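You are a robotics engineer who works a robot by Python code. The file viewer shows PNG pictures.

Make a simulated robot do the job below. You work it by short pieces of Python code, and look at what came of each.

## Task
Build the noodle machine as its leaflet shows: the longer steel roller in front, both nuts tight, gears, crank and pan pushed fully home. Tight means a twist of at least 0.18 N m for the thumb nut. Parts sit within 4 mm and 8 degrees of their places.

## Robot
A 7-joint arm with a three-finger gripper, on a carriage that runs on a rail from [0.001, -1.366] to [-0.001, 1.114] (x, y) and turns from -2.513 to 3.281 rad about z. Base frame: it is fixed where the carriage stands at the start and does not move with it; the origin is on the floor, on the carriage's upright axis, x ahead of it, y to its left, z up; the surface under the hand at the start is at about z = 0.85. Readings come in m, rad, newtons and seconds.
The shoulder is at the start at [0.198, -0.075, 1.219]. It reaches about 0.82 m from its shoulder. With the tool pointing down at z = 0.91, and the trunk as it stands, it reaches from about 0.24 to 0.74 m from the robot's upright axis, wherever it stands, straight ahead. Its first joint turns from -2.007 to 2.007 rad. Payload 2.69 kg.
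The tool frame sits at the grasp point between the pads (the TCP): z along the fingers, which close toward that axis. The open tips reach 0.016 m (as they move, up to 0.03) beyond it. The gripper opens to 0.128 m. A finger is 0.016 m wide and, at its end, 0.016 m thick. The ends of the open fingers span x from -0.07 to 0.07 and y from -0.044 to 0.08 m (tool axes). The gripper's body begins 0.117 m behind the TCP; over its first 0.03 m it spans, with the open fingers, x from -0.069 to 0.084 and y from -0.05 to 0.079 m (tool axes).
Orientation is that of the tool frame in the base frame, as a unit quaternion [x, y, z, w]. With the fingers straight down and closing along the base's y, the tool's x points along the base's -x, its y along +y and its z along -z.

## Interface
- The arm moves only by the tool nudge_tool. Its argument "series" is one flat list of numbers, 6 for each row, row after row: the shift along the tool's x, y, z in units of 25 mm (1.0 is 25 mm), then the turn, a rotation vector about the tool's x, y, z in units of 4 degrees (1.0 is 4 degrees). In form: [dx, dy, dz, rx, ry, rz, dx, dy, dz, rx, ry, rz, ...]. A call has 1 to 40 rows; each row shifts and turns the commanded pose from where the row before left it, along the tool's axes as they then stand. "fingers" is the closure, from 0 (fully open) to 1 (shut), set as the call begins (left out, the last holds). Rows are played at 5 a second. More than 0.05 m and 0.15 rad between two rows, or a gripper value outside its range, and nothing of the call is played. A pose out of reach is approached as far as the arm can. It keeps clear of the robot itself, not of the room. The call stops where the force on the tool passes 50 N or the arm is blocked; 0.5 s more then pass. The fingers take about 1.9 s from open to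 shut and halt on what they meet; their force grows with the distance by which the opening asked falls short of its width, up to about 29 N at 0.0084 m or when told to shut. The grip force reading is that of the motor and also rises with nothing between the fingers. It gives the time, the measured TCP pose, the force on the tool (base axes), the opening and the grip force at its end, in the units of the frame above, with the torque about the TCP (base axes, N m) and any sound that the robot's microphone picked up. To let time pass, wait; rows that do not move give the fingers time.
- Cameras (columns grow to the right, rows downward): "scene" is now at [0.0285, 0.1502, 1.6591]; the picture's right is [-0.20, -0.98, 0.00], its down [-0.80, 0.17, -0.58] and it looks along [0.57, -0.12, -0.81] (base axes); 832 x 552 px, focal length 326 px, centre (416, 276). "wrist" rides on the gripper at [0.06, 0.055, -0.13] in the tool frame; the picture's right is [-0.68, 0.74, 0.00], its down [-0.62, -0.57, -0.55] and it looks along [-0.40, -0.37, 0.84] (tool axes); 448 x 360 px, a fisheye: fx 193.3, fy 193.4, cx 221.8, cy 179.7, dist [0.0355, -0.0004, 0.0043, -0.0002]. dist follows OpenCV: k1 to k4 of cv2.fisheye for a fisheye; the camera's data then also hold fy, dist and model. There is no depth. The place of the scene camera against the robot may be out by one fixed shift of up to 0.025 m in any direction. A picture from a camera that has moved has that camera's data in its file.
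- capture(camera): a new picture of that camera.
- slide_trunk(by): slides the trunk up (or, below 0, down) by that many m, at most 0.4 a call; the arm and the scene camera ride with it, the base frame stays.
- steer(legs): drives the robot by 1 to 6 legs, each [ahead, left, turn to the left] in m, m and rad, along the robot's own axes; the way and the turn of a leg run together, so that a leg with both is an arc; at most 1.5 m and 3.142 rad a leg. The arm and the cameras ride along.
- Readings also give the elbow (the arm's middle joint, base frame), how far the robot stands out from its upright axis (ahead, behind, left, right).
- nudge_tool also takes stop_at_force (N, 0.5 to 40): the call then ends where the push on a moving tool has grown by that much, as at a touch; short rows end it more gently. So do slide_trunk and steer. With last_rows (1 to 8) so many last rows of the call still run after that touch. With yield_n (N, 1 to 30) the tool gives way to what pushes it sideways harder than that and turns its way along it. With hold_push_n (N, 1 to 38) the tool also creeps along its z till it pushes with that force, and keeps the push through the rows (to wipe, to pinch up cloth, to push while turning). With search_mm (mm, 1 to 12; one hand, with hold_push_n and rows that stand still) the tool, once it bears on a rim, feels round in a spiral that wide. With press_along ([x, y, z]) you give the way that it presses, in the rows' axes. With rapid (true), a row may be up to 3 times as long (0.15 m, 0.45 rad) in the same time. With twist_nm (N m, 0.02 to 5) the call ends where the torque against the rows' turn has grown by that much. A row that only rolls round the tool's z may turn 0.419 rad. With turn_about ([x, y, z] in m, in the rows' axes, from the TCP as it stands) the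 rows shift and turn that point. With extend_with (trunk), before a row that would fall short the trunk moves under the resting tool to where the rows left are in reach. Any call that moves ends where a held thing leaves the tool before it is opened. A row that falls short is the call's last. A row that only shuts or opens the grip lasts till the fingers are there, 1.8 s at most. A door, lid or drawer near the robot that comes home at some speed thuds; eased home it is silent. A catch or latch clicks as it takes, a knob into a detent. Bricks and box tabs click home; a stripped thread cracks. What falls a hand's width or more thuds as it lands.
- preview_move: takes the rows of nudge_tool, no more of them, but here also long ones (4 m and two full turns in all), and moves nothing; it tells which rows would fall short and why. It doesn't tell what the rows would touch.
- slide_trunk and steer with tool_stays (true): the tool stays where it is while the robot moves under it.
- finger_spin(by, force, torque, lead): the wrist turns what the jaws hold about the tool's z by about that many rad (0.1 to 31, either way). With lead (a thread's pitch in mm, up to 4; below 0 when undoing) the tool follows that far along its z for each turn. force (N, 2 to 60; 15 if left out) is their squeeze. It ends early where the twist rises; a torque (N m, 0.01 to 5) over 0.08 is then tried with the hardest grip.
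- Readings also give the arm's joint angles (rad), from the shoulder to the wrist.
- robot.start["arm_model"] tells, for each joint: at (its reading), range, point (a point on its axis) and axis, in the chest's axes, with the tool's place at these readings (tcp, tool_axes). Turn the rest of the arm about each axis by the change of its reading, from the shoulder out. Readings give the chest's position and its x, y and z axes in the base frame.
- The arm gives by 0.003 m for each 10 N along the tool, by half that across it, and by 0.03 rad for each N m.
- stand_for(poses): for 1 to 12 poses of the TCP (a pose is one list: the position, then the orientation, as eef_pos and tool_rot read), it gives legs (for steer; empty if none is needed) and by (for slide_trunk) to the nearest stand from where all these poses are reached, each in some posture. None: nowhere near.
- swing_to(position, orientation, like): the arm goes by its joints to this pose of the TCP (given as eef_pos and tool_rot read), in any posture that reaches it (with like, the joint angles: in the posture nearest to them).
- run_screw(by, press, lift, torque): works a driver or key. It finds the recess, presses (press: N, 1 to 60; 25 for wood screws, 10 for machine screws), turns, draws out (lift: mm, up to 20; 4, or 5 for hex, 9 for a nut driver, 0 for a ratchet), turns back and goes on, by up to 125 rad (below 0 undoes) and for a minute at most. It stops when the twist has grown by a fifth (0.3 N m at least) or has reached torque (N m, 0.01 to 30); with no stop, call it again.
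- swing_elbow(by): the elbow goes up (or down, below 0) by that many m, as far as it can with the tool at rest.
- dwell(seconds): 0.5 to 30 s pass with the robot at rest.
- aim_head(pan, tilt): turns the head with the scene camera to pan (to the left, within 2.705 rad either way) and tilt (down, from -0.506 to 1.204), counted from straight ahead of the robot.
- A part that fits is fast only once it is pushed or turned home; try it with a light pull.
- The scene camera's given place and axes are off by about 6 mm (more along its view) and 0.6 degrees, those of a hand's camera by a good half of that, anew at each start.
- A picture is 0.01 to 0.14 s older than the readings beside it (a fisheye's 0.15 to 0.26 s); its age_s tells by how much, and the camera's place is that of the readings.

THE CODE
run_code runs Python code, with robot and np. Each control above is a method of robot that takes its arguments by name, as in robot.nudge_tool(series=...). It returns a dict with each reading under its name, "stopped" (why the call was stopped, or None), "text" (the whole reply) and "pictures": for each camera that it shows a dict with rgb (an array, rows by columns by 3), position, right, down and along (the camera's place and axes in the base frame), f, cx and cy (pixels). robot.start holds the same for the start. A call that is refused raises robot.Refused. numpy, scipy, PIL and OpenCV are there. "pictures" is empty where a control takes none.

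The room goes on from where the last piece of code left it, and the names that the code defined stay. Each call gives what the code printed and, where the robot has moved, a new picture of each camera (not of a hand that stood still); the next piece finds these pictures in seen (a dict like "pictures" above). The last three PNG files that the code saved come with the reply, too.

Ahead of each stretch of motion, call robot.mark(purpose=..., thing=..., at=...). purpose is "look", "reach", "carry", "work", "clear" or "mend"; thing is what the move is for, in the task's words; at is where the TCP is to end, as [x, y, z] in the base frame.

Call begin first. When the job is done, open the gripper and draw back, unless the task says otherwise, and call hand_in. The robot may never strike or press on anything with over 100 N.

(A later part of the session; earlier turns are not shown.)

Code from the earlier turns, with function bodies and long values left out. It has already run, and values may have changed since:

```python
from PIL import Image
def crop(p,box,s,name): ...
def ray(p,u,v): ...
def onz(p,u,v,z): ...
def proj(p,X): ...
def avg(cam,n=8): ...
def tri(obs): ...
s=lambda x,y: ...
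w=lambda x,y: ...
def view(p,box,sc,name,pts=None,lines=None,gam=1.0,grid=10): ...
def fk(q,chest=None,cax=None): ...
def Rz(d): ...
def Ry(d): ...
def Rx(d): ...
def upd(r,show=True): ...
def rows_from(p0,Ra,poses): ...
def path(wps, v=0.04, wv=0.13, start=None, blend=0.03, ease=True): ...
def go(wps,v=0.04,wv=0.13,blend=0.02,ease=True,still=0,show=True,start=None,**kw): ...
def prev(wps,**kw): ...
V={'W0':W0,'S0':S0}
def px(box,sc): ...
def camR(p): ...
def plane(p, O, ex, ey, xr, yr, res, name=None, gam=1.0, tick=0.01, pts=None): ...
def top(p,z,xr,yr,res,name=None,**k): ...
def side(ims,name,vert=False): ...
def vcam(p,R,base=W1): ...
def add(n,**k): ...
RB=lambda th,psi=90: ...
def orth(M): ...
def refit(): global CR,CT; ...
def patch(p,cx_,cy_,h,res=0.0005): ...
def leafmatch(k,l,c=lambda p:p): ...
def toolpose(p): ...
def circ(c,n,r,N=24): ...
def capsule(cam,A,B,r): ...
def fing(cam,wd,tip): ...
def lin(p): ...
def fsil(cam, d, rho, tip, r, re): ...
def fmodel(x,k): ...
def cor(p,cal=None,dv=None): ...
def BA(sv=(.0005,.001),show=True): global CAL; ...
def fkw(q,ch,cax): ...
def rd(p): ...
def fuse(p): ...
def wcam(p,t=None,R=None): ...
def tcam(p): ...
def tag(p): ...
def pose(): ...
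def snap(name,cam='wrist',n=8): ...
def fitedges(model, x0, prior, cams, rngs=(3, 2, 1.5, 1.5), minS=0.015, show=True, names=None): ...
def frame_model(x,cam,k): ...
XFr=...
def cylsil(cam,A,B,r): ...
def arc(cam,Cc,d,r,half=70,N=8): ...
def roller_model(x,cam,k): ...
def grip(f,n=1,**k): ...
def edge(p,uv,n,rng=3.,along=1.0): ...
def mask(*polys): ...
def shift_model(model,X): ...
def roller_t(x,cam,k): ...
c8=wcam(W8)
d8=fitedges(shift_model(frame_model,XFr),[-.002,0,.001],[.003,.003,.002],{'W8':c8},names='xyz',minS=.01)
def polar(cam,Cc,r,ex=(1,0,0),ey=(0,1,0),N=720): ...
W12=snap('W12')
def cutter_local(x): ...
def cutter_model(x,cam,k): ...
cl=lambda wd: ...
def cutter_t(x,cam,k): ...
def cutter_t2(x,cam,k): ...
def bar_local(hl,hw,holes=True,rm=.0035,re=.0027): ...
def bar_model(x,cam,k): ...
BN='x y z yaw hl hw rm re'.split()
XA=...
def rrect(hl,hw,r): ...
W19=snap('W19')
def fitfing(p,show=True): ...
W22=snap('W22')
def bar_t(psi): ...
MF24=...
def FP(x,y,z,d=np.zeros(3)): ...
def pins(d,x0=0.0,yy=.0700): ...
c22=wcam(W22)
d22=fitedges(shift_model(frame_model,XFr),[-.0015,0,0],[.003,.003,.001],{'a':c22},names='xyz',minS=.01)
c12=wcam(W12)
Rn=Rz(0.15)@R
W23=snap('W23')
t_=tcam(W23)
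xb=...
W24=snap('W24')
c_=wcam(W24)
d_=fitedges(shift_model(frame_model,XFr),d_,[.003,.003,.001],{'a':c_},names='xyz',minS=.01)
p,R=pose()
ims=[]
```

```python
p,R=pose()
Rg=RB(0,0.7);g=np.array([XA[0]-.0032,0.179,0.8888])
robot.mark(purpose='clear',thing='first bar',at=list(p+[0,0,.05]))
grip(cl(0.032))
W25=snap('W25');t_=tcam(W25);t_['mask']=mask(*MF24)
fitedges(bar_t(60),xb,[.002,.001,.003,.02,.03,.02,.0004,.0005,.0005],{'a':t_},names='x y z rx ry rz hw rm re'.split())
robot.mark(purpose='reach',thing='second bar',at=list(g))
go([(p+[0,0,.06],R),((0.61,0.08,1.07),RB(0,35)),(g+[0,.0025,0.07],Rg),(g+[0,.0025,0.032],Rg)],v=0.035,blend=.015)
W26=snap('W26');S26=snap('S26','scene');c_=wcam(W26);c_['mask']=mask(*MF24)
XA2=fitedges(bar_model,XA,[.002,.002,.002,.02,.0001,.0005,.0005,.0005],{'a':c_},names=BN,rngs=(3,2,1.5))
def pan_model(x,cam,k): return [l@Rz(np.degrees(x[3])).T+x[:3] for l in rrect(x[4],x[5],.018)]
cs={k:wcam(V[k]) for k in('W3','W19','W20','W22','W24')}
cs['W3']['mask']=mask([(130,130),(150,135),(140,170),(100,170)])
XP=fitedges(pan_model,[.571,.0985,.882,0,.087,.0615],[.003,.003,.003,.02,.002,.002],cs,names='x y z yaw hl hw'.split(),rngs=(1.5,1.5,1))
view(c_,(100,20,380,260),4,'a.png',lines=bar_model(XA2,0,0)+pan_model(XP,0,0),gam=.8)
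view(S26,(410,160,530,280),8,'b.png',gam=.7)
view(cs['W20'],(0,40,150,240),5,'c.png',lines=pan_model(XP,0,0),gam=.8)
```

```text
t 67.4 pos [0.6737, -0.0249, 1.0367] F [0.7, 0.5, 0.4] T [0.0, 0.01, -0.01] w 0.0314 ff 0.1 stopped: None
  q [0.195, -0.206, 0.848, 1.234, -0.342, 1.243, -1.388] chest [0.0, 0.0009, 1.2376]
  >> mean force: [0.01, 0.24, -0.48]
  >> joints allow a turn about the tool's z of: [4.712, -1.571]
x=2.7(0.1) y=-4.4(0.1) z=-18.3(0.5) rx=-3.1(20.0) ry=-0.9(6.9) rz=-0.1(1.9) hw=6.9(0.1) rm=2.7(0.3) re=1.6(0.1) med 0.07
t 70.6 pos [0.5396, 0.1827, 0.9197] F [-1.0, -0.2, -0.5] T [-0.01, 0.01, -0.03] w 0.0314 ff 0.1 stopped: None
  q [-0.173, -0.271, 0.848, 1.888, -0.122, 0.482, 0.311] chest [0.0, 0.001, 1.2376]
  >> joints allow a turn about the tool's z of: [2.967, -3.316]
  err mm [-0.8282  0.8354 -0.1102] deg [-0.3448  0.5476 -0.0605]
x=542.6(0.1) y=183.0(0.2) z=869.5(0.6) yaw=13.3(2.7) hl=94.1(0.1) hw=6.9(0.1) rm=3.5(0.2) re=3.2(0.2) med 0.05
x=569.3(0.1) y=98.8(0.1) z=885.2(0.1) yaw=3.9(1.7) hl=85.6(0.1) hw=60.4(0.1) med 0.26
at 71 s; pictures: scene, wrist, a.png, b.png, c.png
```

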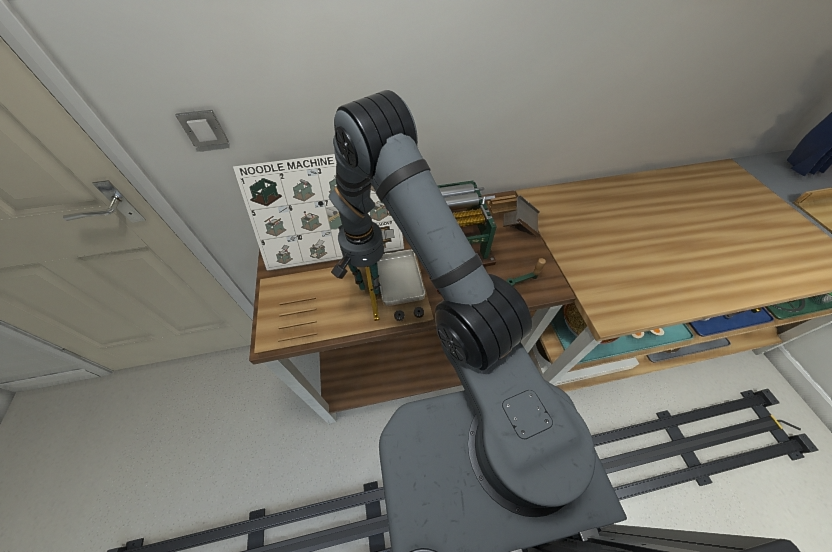

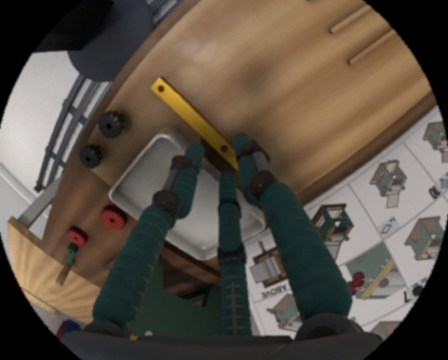

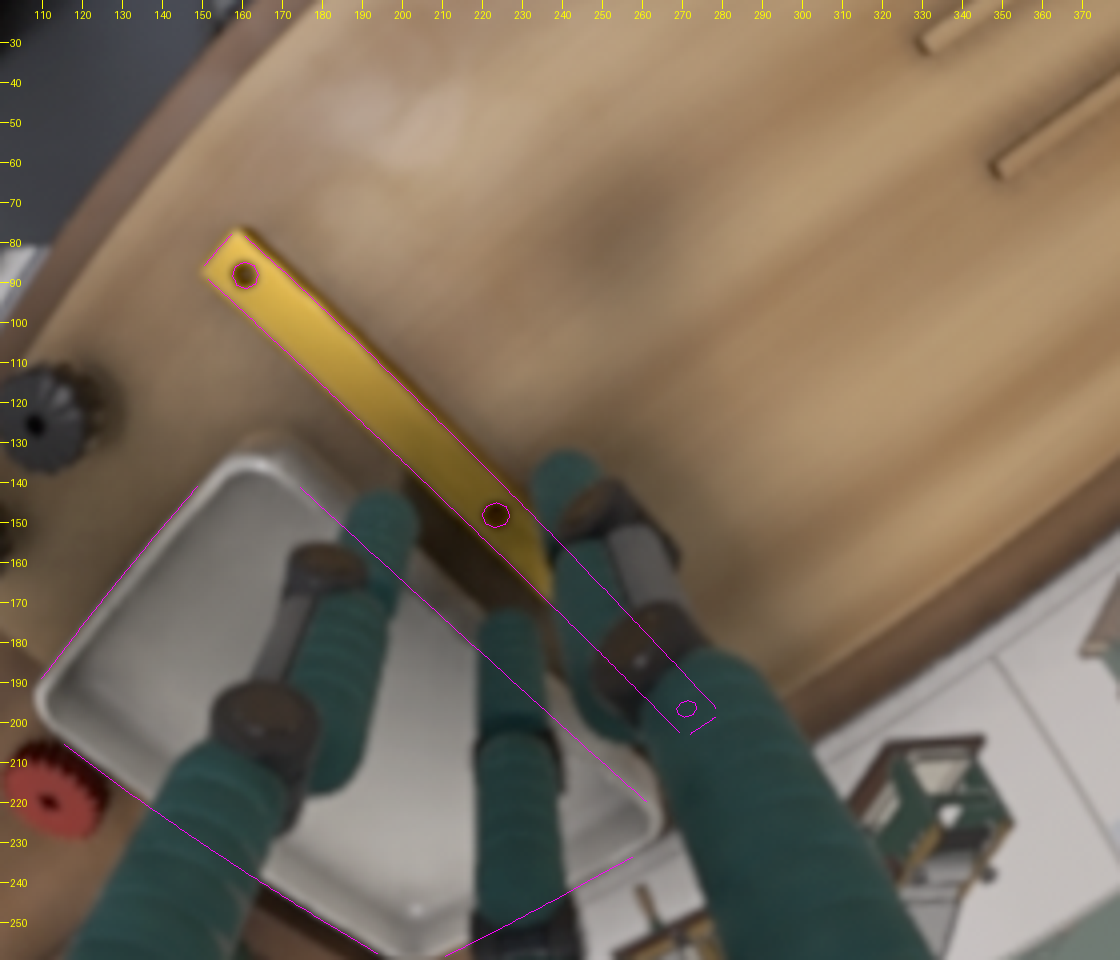

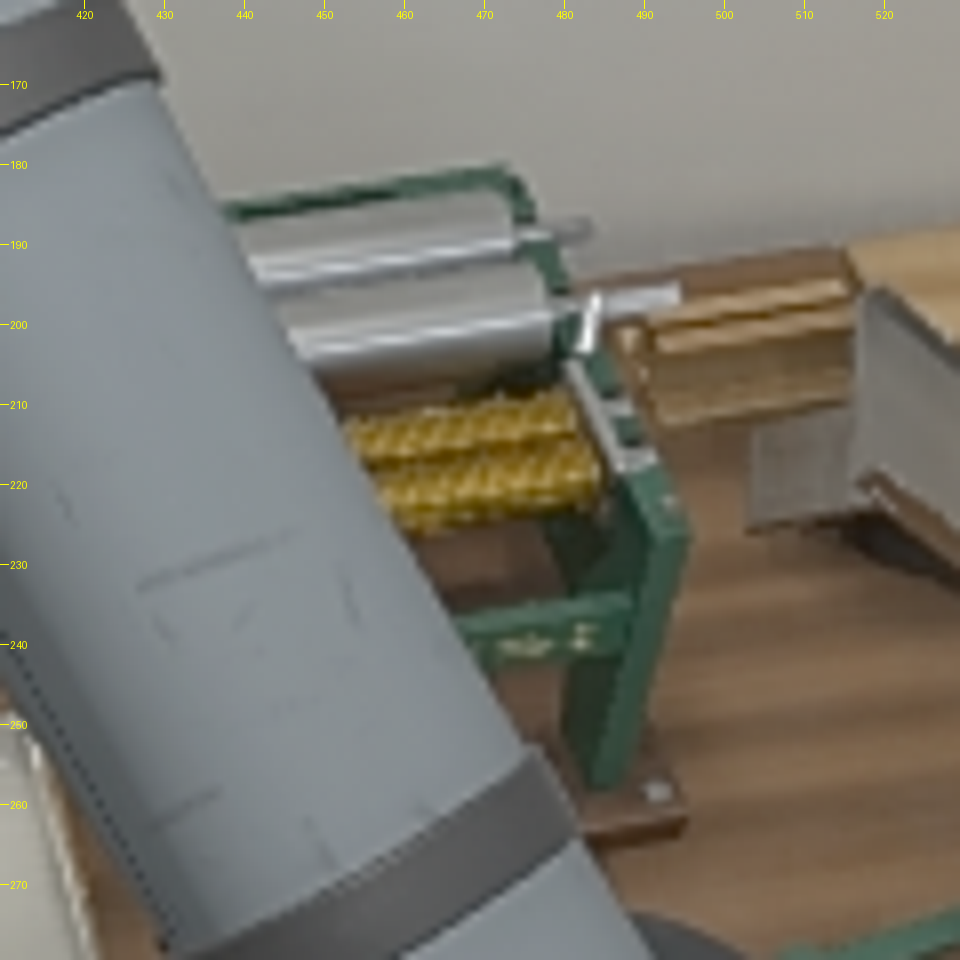

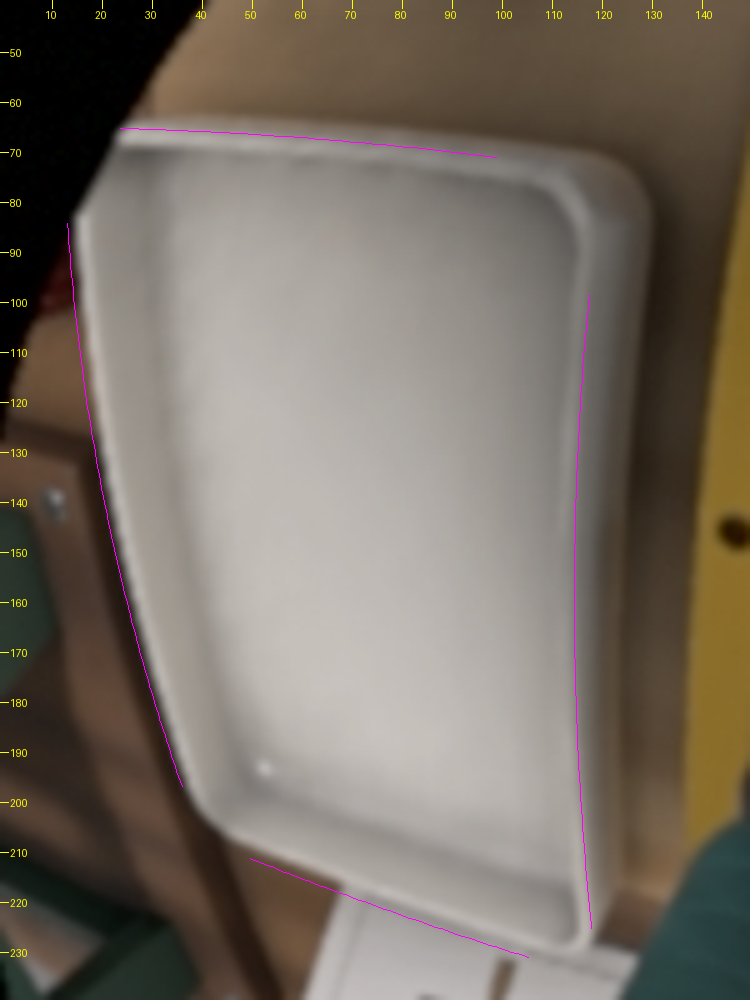

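```python
g=np.array([XA2[0]-.003,0.1788,0.8888])
go([(g+[0,.0018,.019],Rg),(g+[0,0,.011],Rg),(g,Rg)],v=0.004,ease=False,blend=.001,stop_at_force=4)
assert pose()[0][2]<0.891
r=grip(cl(0.013))
assert 0.018<r['gripper_width']<0.03
Rp=RB(0,0.25);e=np.array([0.677-.003,-.1698-.0047,1.0367])
robot.mark(purpose='carry',thing='second bar',at=list(e))
p,R=pose()
go([(p+[0,.004,0.06],Rg),((0.55,0.10,1.06),Rp),((0.60,0.0,1.10),Rp),(e+[-.01,.02,0.06],Rp),(e+[0,0,0.032],Rp)],v=0.035)
W27=snap('W27');S27=snap('S27','scene');c27=wcam(W27)
t_=tcam(W27);t_['mask']=mask(*MF24)
xb=fitedges(bar_t(0),[.003,.0047,-.018,0,0,0,.0069,.0034,.0034],[.002,.001,.002,.02,.02,.02,.0002,.0005,.0005],{'a':t_},names='x y z rx ry rz hw rm re'.split())
c27['mask']=mask(*MF24,[(130,90),(150,68),(300,220),(280,235)])
d27=fitedges(shift_model(frame_model,XFr),[-.0015,0,.001],[.003,.003,.0005],{'a':c27},names='xyz',minS=.01)
p,R=pose();print(p+R@RB(0,0).T@xb[:3],FP(0.0005,-.07,0,d27))
view(c27,(110,30,340,250),5,'a.png',lines=[l@R.T+p for l in bar_t(0)(xb,0,0)]+shift_model(frame_model,XFr)(d27,0,0)+pins(d27,.0005),gam=.6)
```

```text
t 72.8 pos [0.5405, 0.1778, 0.8878] F [0.2, 0.6, -0.5] T [0.0, 0.0, 0.0] w 0.0319 ff 0.0 stopped: None
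  q [-0.164, -0.271, 0.937, 1.887, -0.086, 0.367, 0.326] chest [0.0001, 0.0009, 1.2376]
  >> joints allow a turn about the tool's z of: [2.967, -3.316]
  err mm [ 0.4059 -1.278  -0.4026] deg [ 0.2107  0.0006 -0.0749]
t 73.5 pos [0.5405, 0.1776, 0.8878] F [-0.7, -0.8, -0.9] T [-0.01, -0.01, 0.0] w 0.0242 ff 28.3 stopped: None
  q [-0.164, -0.271, 0.937, 1.885, -0.087, 0.367, 0.326] chest [0.0, 0.0009, 1.2376]
  >> mean force: [0.08, -0.33, 0.14]
  >> joints allow a turn about the tool's z of: [2.967, -3.316]
t 77.4 pos [0.6732, -0.1757, 1.0687] F [-0.4, -0.3, -2.3] T [-0.01, 0.03, -0.02] w 0.0238 ff 29.4 stopped: None
  q [0.311, -0.038, 0.902, 0.984, -0.424, 1.487, -0.707] chest [0.0002, 0.0007, 1.2376]
  >> joints allow a turn about the tool's z of: [4.014, -2.269]
  err mm [-1.0854 -0.185   0.1351] deg [ 0.3535 -0.1744 -0.1974]
x=3.1(0.2) y=5.8(0.3) z=-16.9(0.6) rx=-1.9(19.8) ry=1.4(16.5) rz=-3.3(6.1) hw=7.1(0.1) rm=3.2(0.2) re=3.0(0.1) med 0.03
x=-2.0(0.2) y=1.4(0.2) z=3.0(0.4) med 0.0
[ 0.6761 -0.1688  1.052 ] [ 0.6767 -0.1686  1.0098]
at 77 s; pictures: scene, wrist, a.png
```

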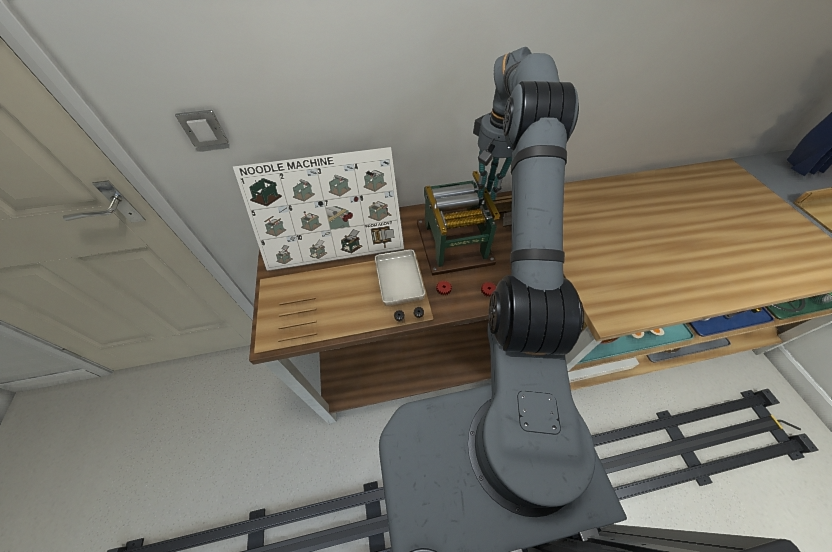

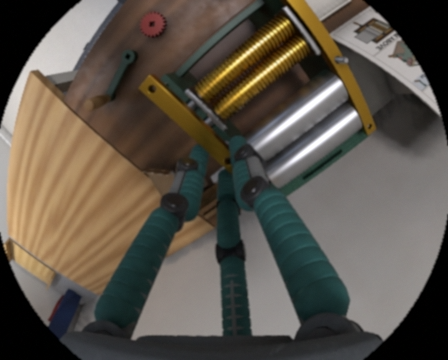

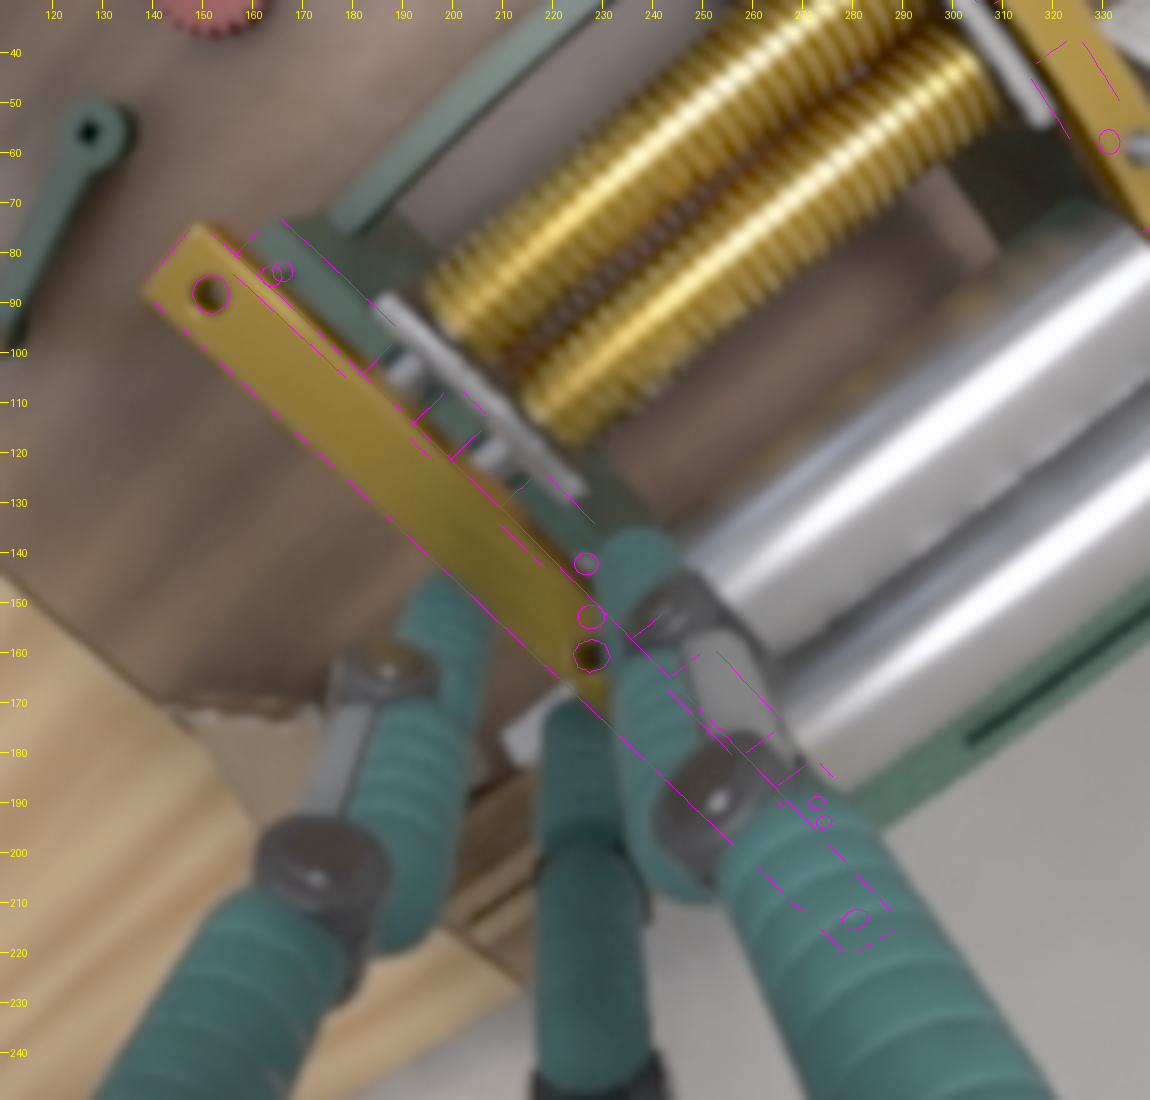

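```python
def bars_model(sgs,right_plate=False):
    def m(x,cam,k):
        L=[]
        for sg in sgs: L+=[l@Rz(np.degrees(XFr[3])).T+FP(.0005,sg*.07,.0103,x[:3]) for l in bar_local(.0941,.0069,False)]
        if right_plate: L+=[l+x[:3] for l in frame_model(XFr,0,0) if l[0][1]<-.1]
        return L
    return m
d27=fitedges(bars_model([1],True),[-.0015,0,.001],[.003,.003,.001],{'a':c27},names='xyz',minS=.01)
p,R=pose();h=p+R@RB(0,0).T@xb[:3];s_=FP(0.0005,-.07,0,d27);print(h,s_)
view(c27,(140,0,390,170),5,'a.png',lines=bars_model([1],True)(d27,0,0)+pins(d27,.0005),gam=.6)
```

```text
x=0.2(0.3) y=0.8(0.1) z=3.1(0.3) med 0.0
[ 0.6761 -0.1688  1.052 ] [ 0.679  -0.1692  1.0099]
at 77 s; pictures: a.png
```

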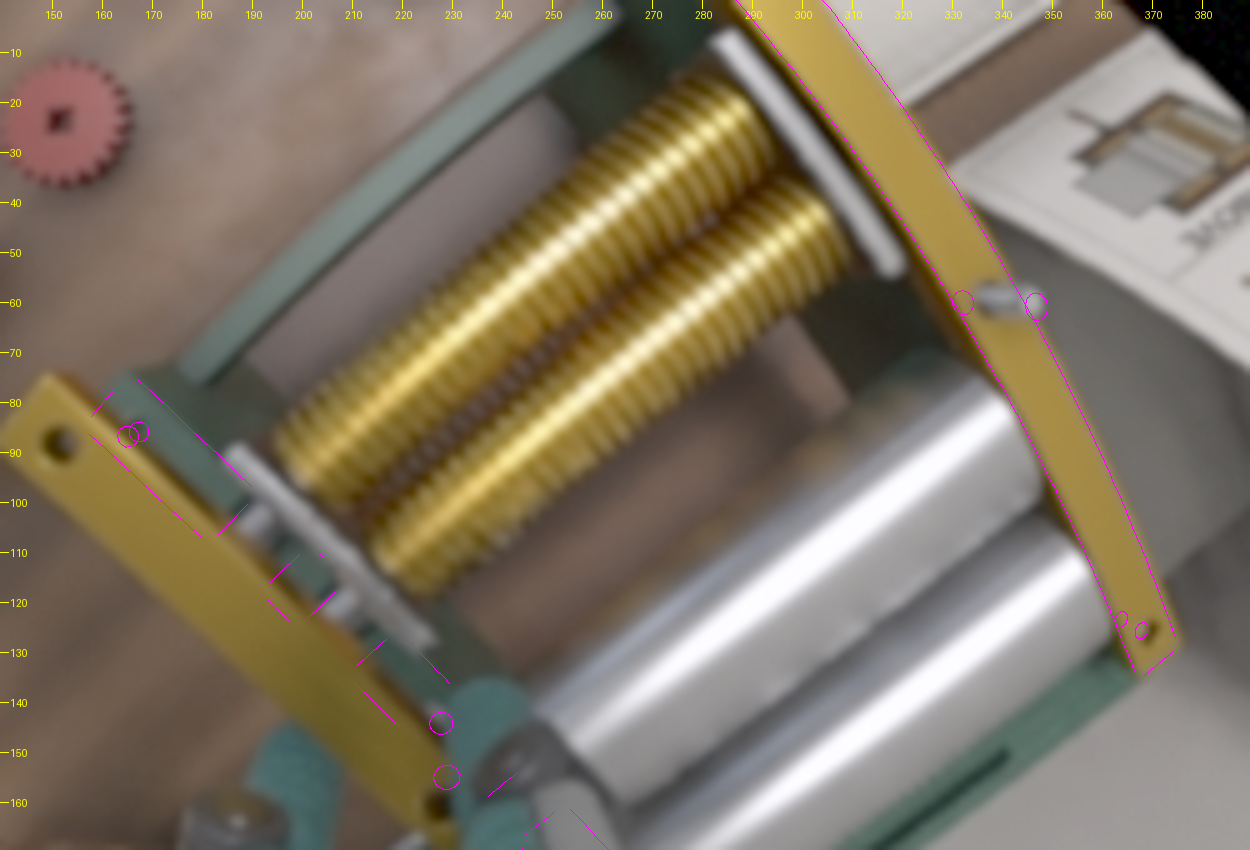

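```python
p,R=pose()
Rn=Rz(0.2)@R
go([(p+[.0004,.0002,-.004],Rn),(p+[.0004,.0002,-.036],Rn)],v=0.003,blend=.001,ease=False,stop_at_force=4.5)
print('moved',(pose()[0]-p)*1e3)
W28=snap('W28');c_=wcam(W28)
view(c_,(120,0,410,190),4.5,'a.png',gam=.6)
```

```text
t 80.6 pos [0.6752, -0.1751, 1.0376] F [-0.4, 0.2, -3.6] T [-0.02, -0.02, -0.05] w 0.0241 ff 29.1 stopped: stopped in row 13: the force on the tool changed by as much as was asked; the commanded pose now lies on the row's line, as far along as the tool got
  q [0.305, -0.037, 0.939, 1.04, -0.386, 1.368, -0.66] chest [0.0002, 0.0007, 1.2376]
  >> joints allow a turn about the tool's z of: [4.014, -2.269]
  >> stopped in row 13: the force on the tool changed by as much as was asked; the commanded pose now lies on the row's line, as far along as the tool got
  err mm [ 0.9775 -0.2646  5.0401] deg [-0.338  -0.0194 -0.0279]
moved [  1.3775  -0.0646 -30.9599]
at 81 s; pictures: scene, wrist, a.png
```

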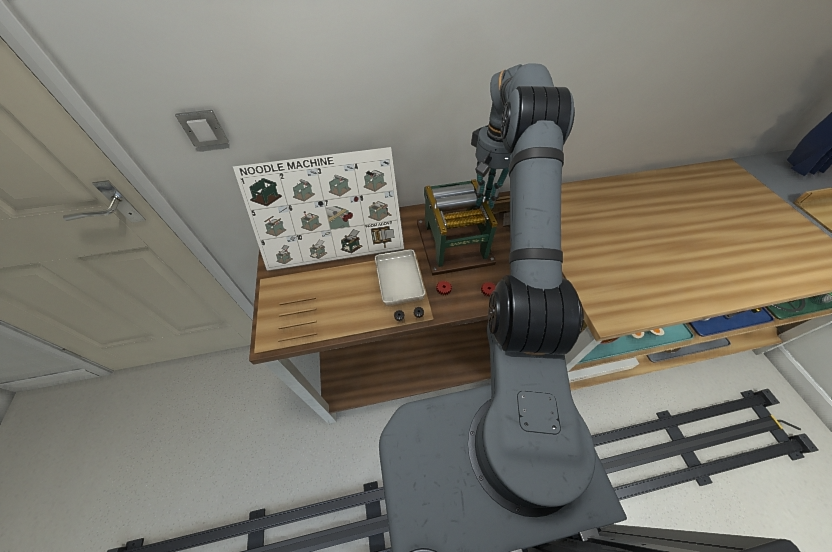

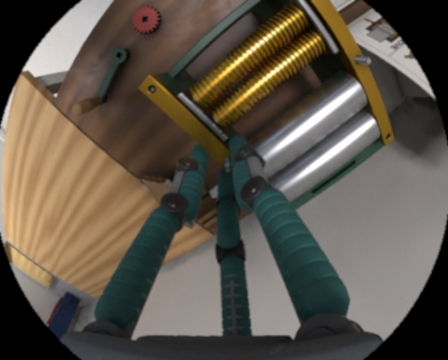

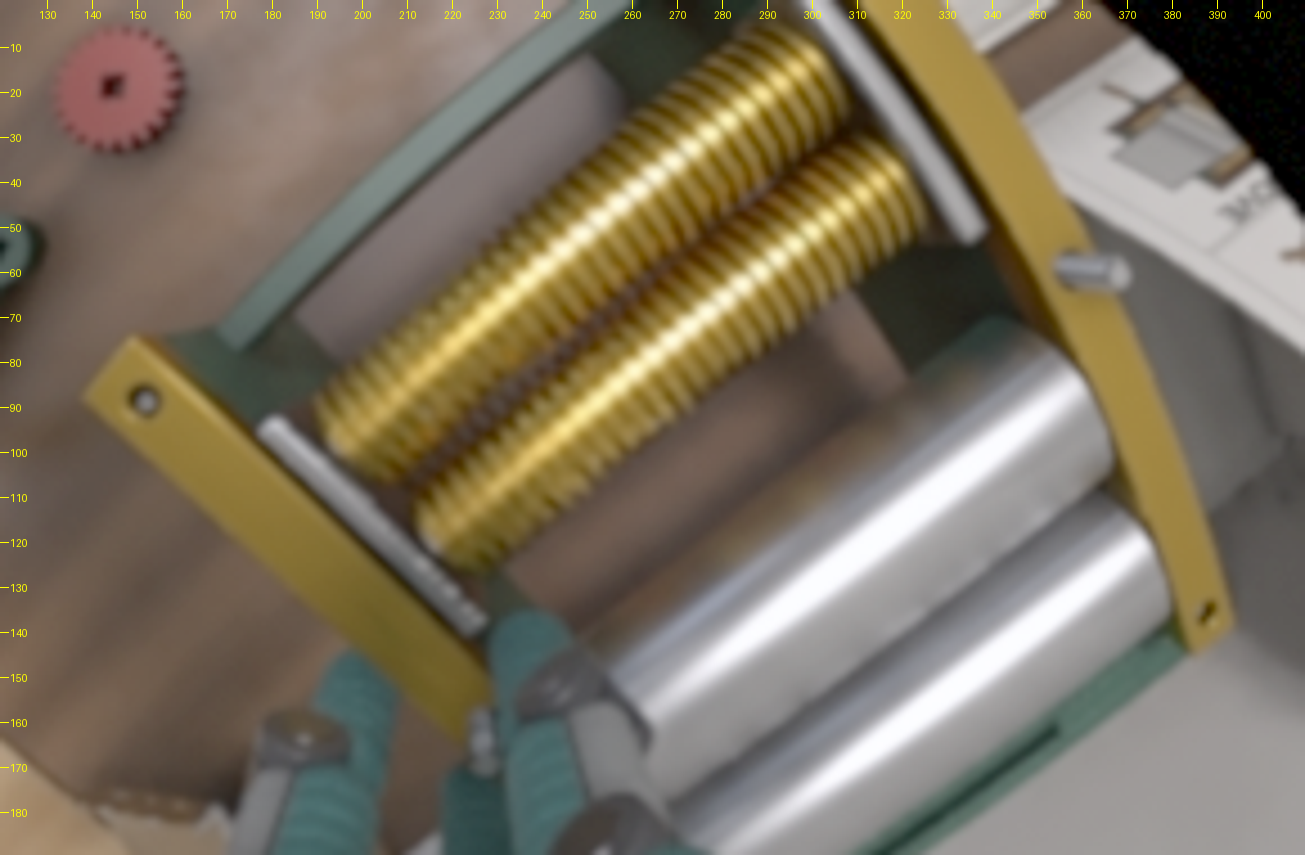

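```python
ims=[]
for k in('W19','W20','W26','W17','W22','W1'):
    ims.append(top(wcam(V[k]),0.882,(0.415,0.475),(0.04,0.15),0.0002,gam=.5,tick=.005))
side(ims[:3],'t1.jpg');side(ims[3:],'t2.jpg');side([Image.open('t1.jpg'),Image.open('t2.jpg')],'a.png',True)
view(W26,(70,100,140,180),12,'b.png',gam=.5)
view(W19,(50,0,140,45),12,'c.png',gam=.5)
```

```text
at 81 s; pictures: a.png, b.png, c.png
```

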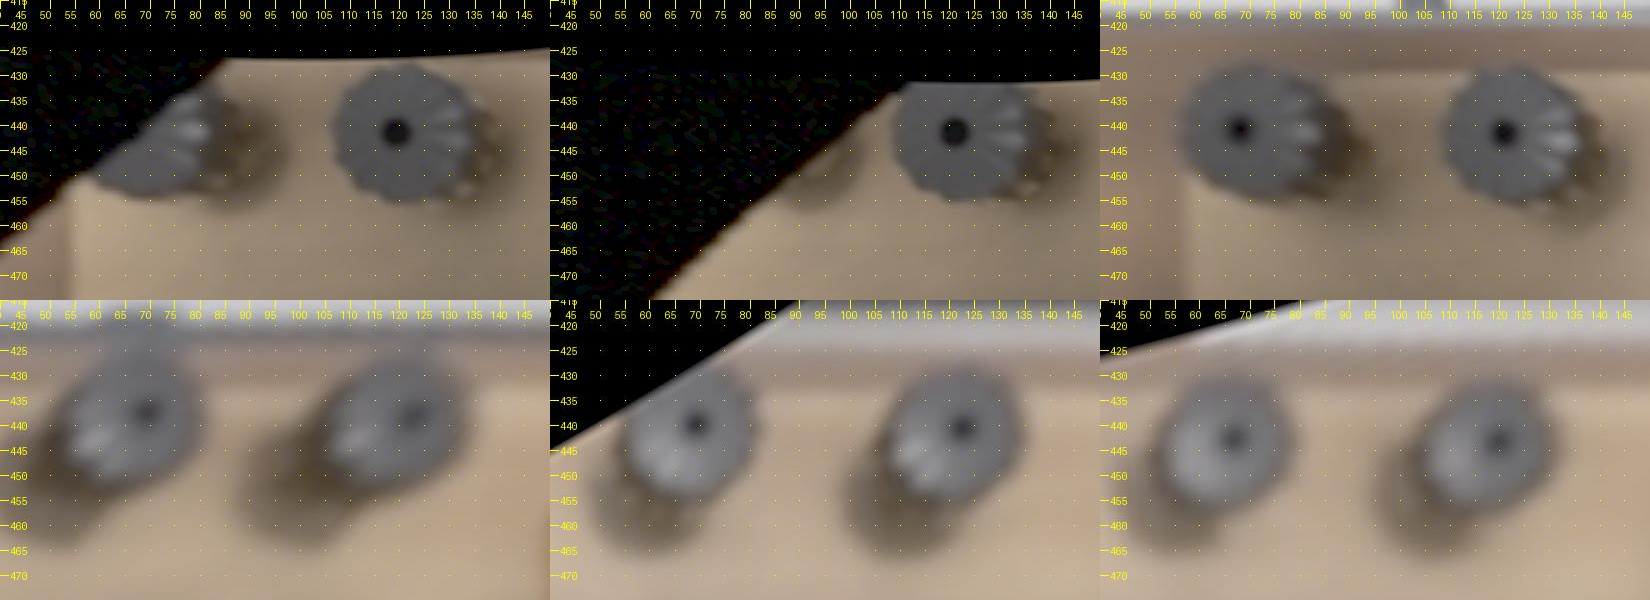

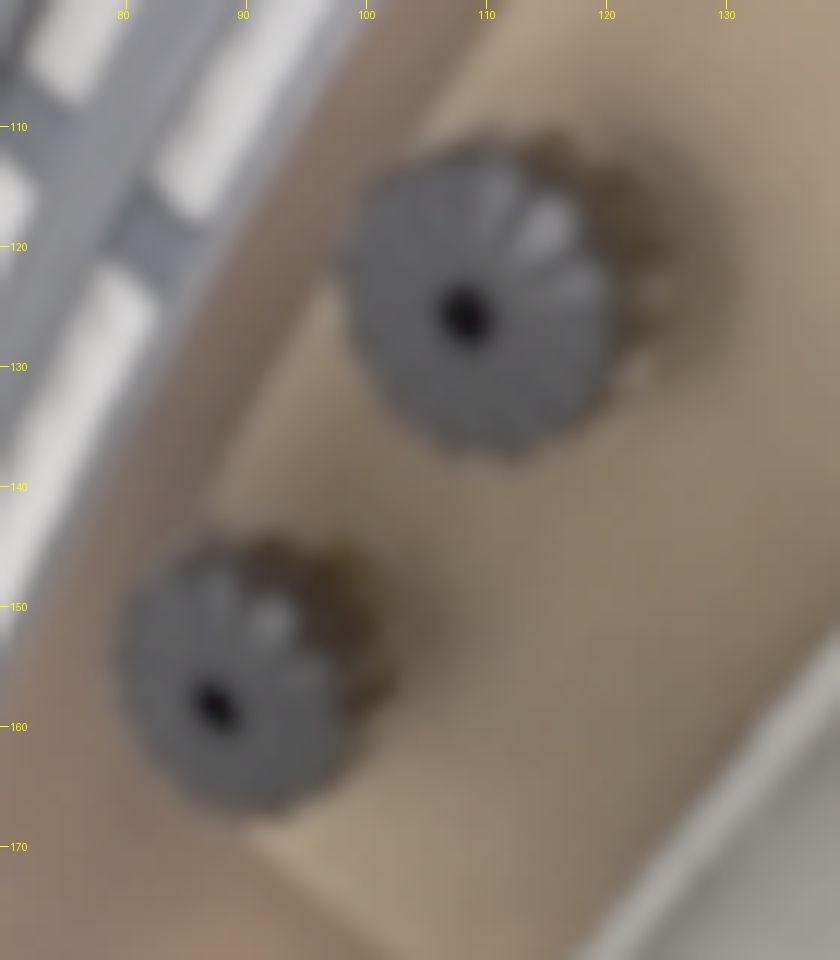

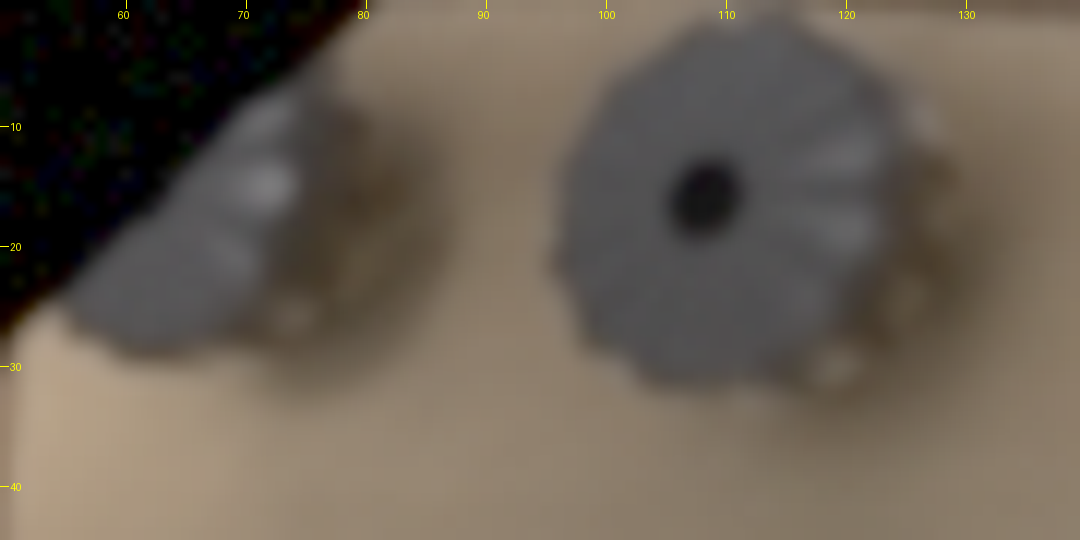

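```python
p,R=pose()
Rg=RB(0,100);g=np.array([.4410,.0683,0.871+.029])
wp=[(p+[0,0,.06],R),((0.55,-0.07,1.08),RB(0,45)),(g+[0,0,0.07],Rg),(g+[0,0,0.025],Rg)]
prev(wp+[(g,Rg),(g+[0,0,.1],Rg),((.677,-.03,1.1),Rg)])
robot.mark(purpose='clear',thing='second bar',at=list(p+[0,0,.05]))
grip(cl(0.033))
robot.mark(purpose='reach',thing='first thumb nut',at=list(g))
go(wp,v=0.035,blend=.015,fingers=cl(0.038))
W29=snap('W29');S29=snap('S29','scene');c_=wcam(W29)
def darkspot(cam,X,r=4):
    uv=proj(cam,X);g_=lin(cam).mean(2)
    for it in range(4):
        u0,v0=int(round(uv[0])),int(round(uv[1]));yy,xx=np.mgrid[v0-r-1:v0+r+2,u0-r-1:u0+r+2];P=g_[yy,xx];d=np.hypot(xx-uv[0],yy-uv[1])
        bg=np.median(P[(d>r-1)&(d<r+1)]);w_=np.clip(bg-P-.25*(bg-P[d<r].min()),0,None)*(d<r);uv=np.array([(w_*xx).sum(),(w_*yy).sum()])/w_.sum()
    return uv
for N_,ks in(((.441,.0683,.882),('W26','W22','W29')),((.441,.1207,.882),('W19','W20','W26','W22'))):
    print(tri([(wcam(V[k]),darkspot(wcam(V[k]),N_,5)) for k in ks]))
view(c_,(130,60,330,230),5,'a.png',lines=[circ((.441,.0683,.882),(0,0,1),.003),circ((.441,.0683,.879),(0,0,1),.0138)],gam=.55)
view(S29,(410,160,530,280),8,'b.png',gam=.7)
```

```text
every row is in reach
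t 81.3 pos [0.6722, -0.1742, 1.0375] F [-1.2, -0.2, -0.5] T [0.02, -0.02, -0.01] w 0.0328 ff 0.1 stopped: None
  q [0.304, -0.037, 0.935, 1.049, -0.384, 1.363, -0.656] chest [0.0001, 0.0008, 1.2376]
  >> mean force: [-0.23, -0.23, -0.5]
  >> joints allow a turn about the tool's z of: [4.014, -2.269]
t 85.5 pos [0.4401, 0.0665, 0.9238] F [0.4, 0.9, -0.1] T [0.01, 0.0, 0.06] w 0.038 ff 0.1 stopped: None
  q [0.353, -0.829, 0.7, 2.384, 0.003, 0.061, -1.307] chest [-0.0002, 0.0007, 1.2372]
  >> joints allow a turn about the tool's z of: [6.283, -4.538]
  err mm [-1.0643 -1.9612 -1.5283] deg [ 0.1948 -0.2111  0.2255]
(array([0.4408, 0.0682, 0.8825]), [0.4, 1.2, 1.1])
(array([0.4419, 0.1217, 0.8839]), [1.0, 0.7, 0.5, 0.4])
at 85 s; pictures: scene, wrist, a.png, b.png
```

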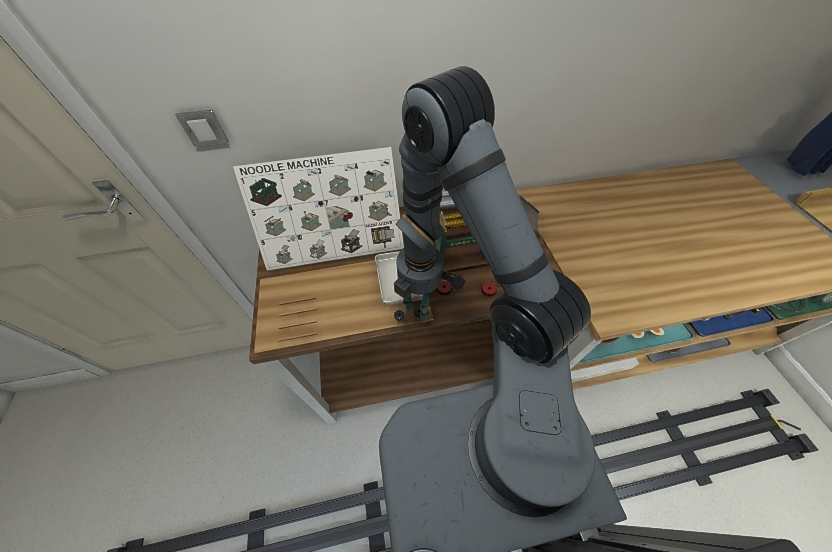

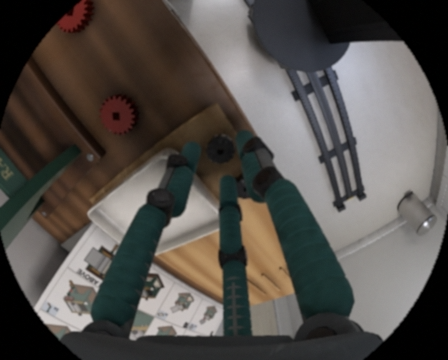

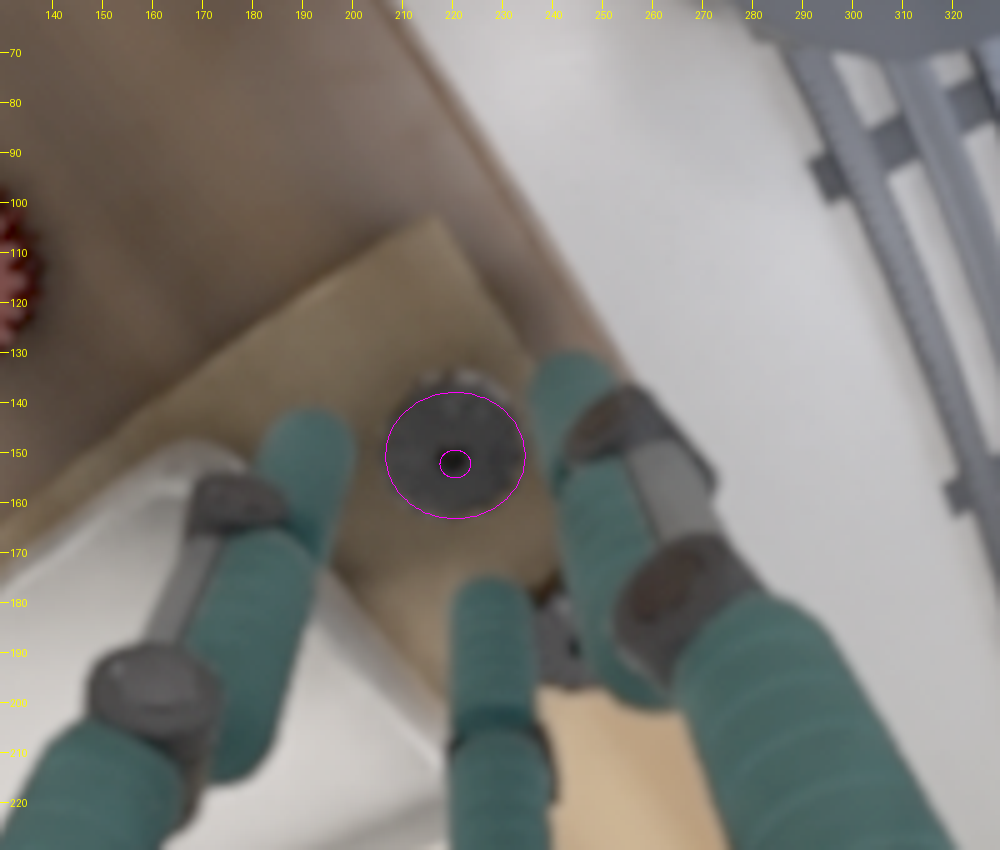

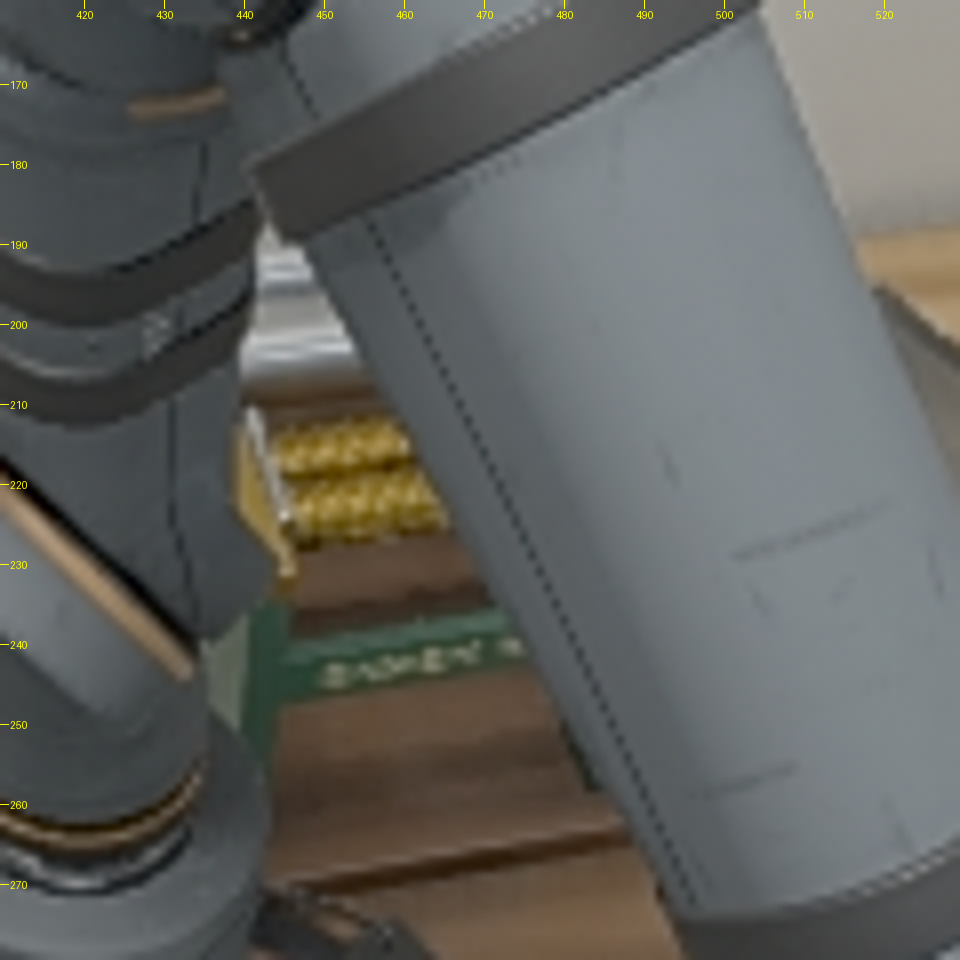

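```python
g=np.array([.4410,.0680,0.8695+.029])
go([(g,Rg)],v=0.012)
r=grip(cl(0.017))
assert 0.02<r['gripper_width']<0.032
W30=snap('W30');zpick=pose()[0][2];print('pick z',zpick)
Rp=RB(0,120);e=np.array([0.6768,-.0297,1.0325+(zpick-0.860)])
robot.mark(purpose='carry',thing='first thumb nut',at=list(e))
p,R=pose()
go([(p+[0,0,0.07],Rg),((0.52,0.03,1.09),RB(0,110)),(e+[-.015,0,0.045],Rp),(e+[0,0,0.012],Rp)],v=0.035)
W31=snap('W31');S31=snap('S31','scene');c31=wcam(W31)
c31['mask']=mask(*MF24,[(200,140),(240,140),(240,185),(200,185)])
d31=fitedges(bars_model([1,-1]),[-.0015,0,.001],[.003,.003,.001],{'a':c31},names='xyz',minS=.01)
t_=tcam(W31);hz=zpick-.8827;u=darkspot(t_,(0,0,hz),5);d=ray(t_,*u);print('nut hole in tool',t_['position']+d*(hz-t_['position'][2])/d[2])
p,R=pose();print(p,FP(0.0005,.07,0,d31))
view(c31,(90,0,360,220),5,'a.png',lines=bars_model([1,-1])(d31,0,0)+pins(d31,.0005),gam=.55)
```

```text
t 87.1 pos [0.4418, 0.0688, 0.9002] F [0.0, 0.2, 0.3] T [-0.06, 0.03, 0.0] w 0.038 ff 0.2 stopped: None
  q [0.473, -0.997, 0.796, 2.285, 0.012, 0.065, -1.271] chest [0.0002, 0.0004, 1.2339]
  >> joints allow a turn about the tool's z of: [6.283, -4.538]
  err mm [1.401  1.1945 1.1036] deg [ 0.1906 -0.1898  0.2315]
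t 88.1 pos [0.4419, 0.0699, 0.9003] F [-0.6, 0.5, -0.4] T [0.01, -0.01, 0.0] w 0.0269 ff 25.6 stopped: None
  q [0.459, -0.983, 0.796, 2.286, -0.045, 0.068, -1.208] chest [0.0001, 0.0004, 1.2339]
  >> mean force: [0.08, 0.02, -0.16]
  >> joints allow a turn about the tool's z of: [6.283, -4.538]
pick z 0.8999931285427812
t 91.4 pos [0.6768, -0.03, 1.0824] F [-0.3, -0.1, 0.1] T [-0.02, -0.02, -0.01] w 0.0269 ff 25.0 stopped: None
  q [0.321, -0.361, 0.834, 1.051, -0.429, 1.491, -2.485] chest [0.0003, 0.0003, 1.2339]
  >> joints allow a turn about the tool's z of: [6.109, -0.524]
  err mm [ 0.8804  0.3009 -2.2237] deg [ 0.203  -0.001  -0.1256]
x=-1.4(0.2) y=0.1(0.1) z=1.1(0.2) med 0.09
nut hole in tool [-0.0003  0.0004  0.0173]
[ 0.6777 -0.0294  1.0823] [ 0.6768 -0.0299  1.008 ]
at 91 s; pictures: scene, wrist, a.png
```

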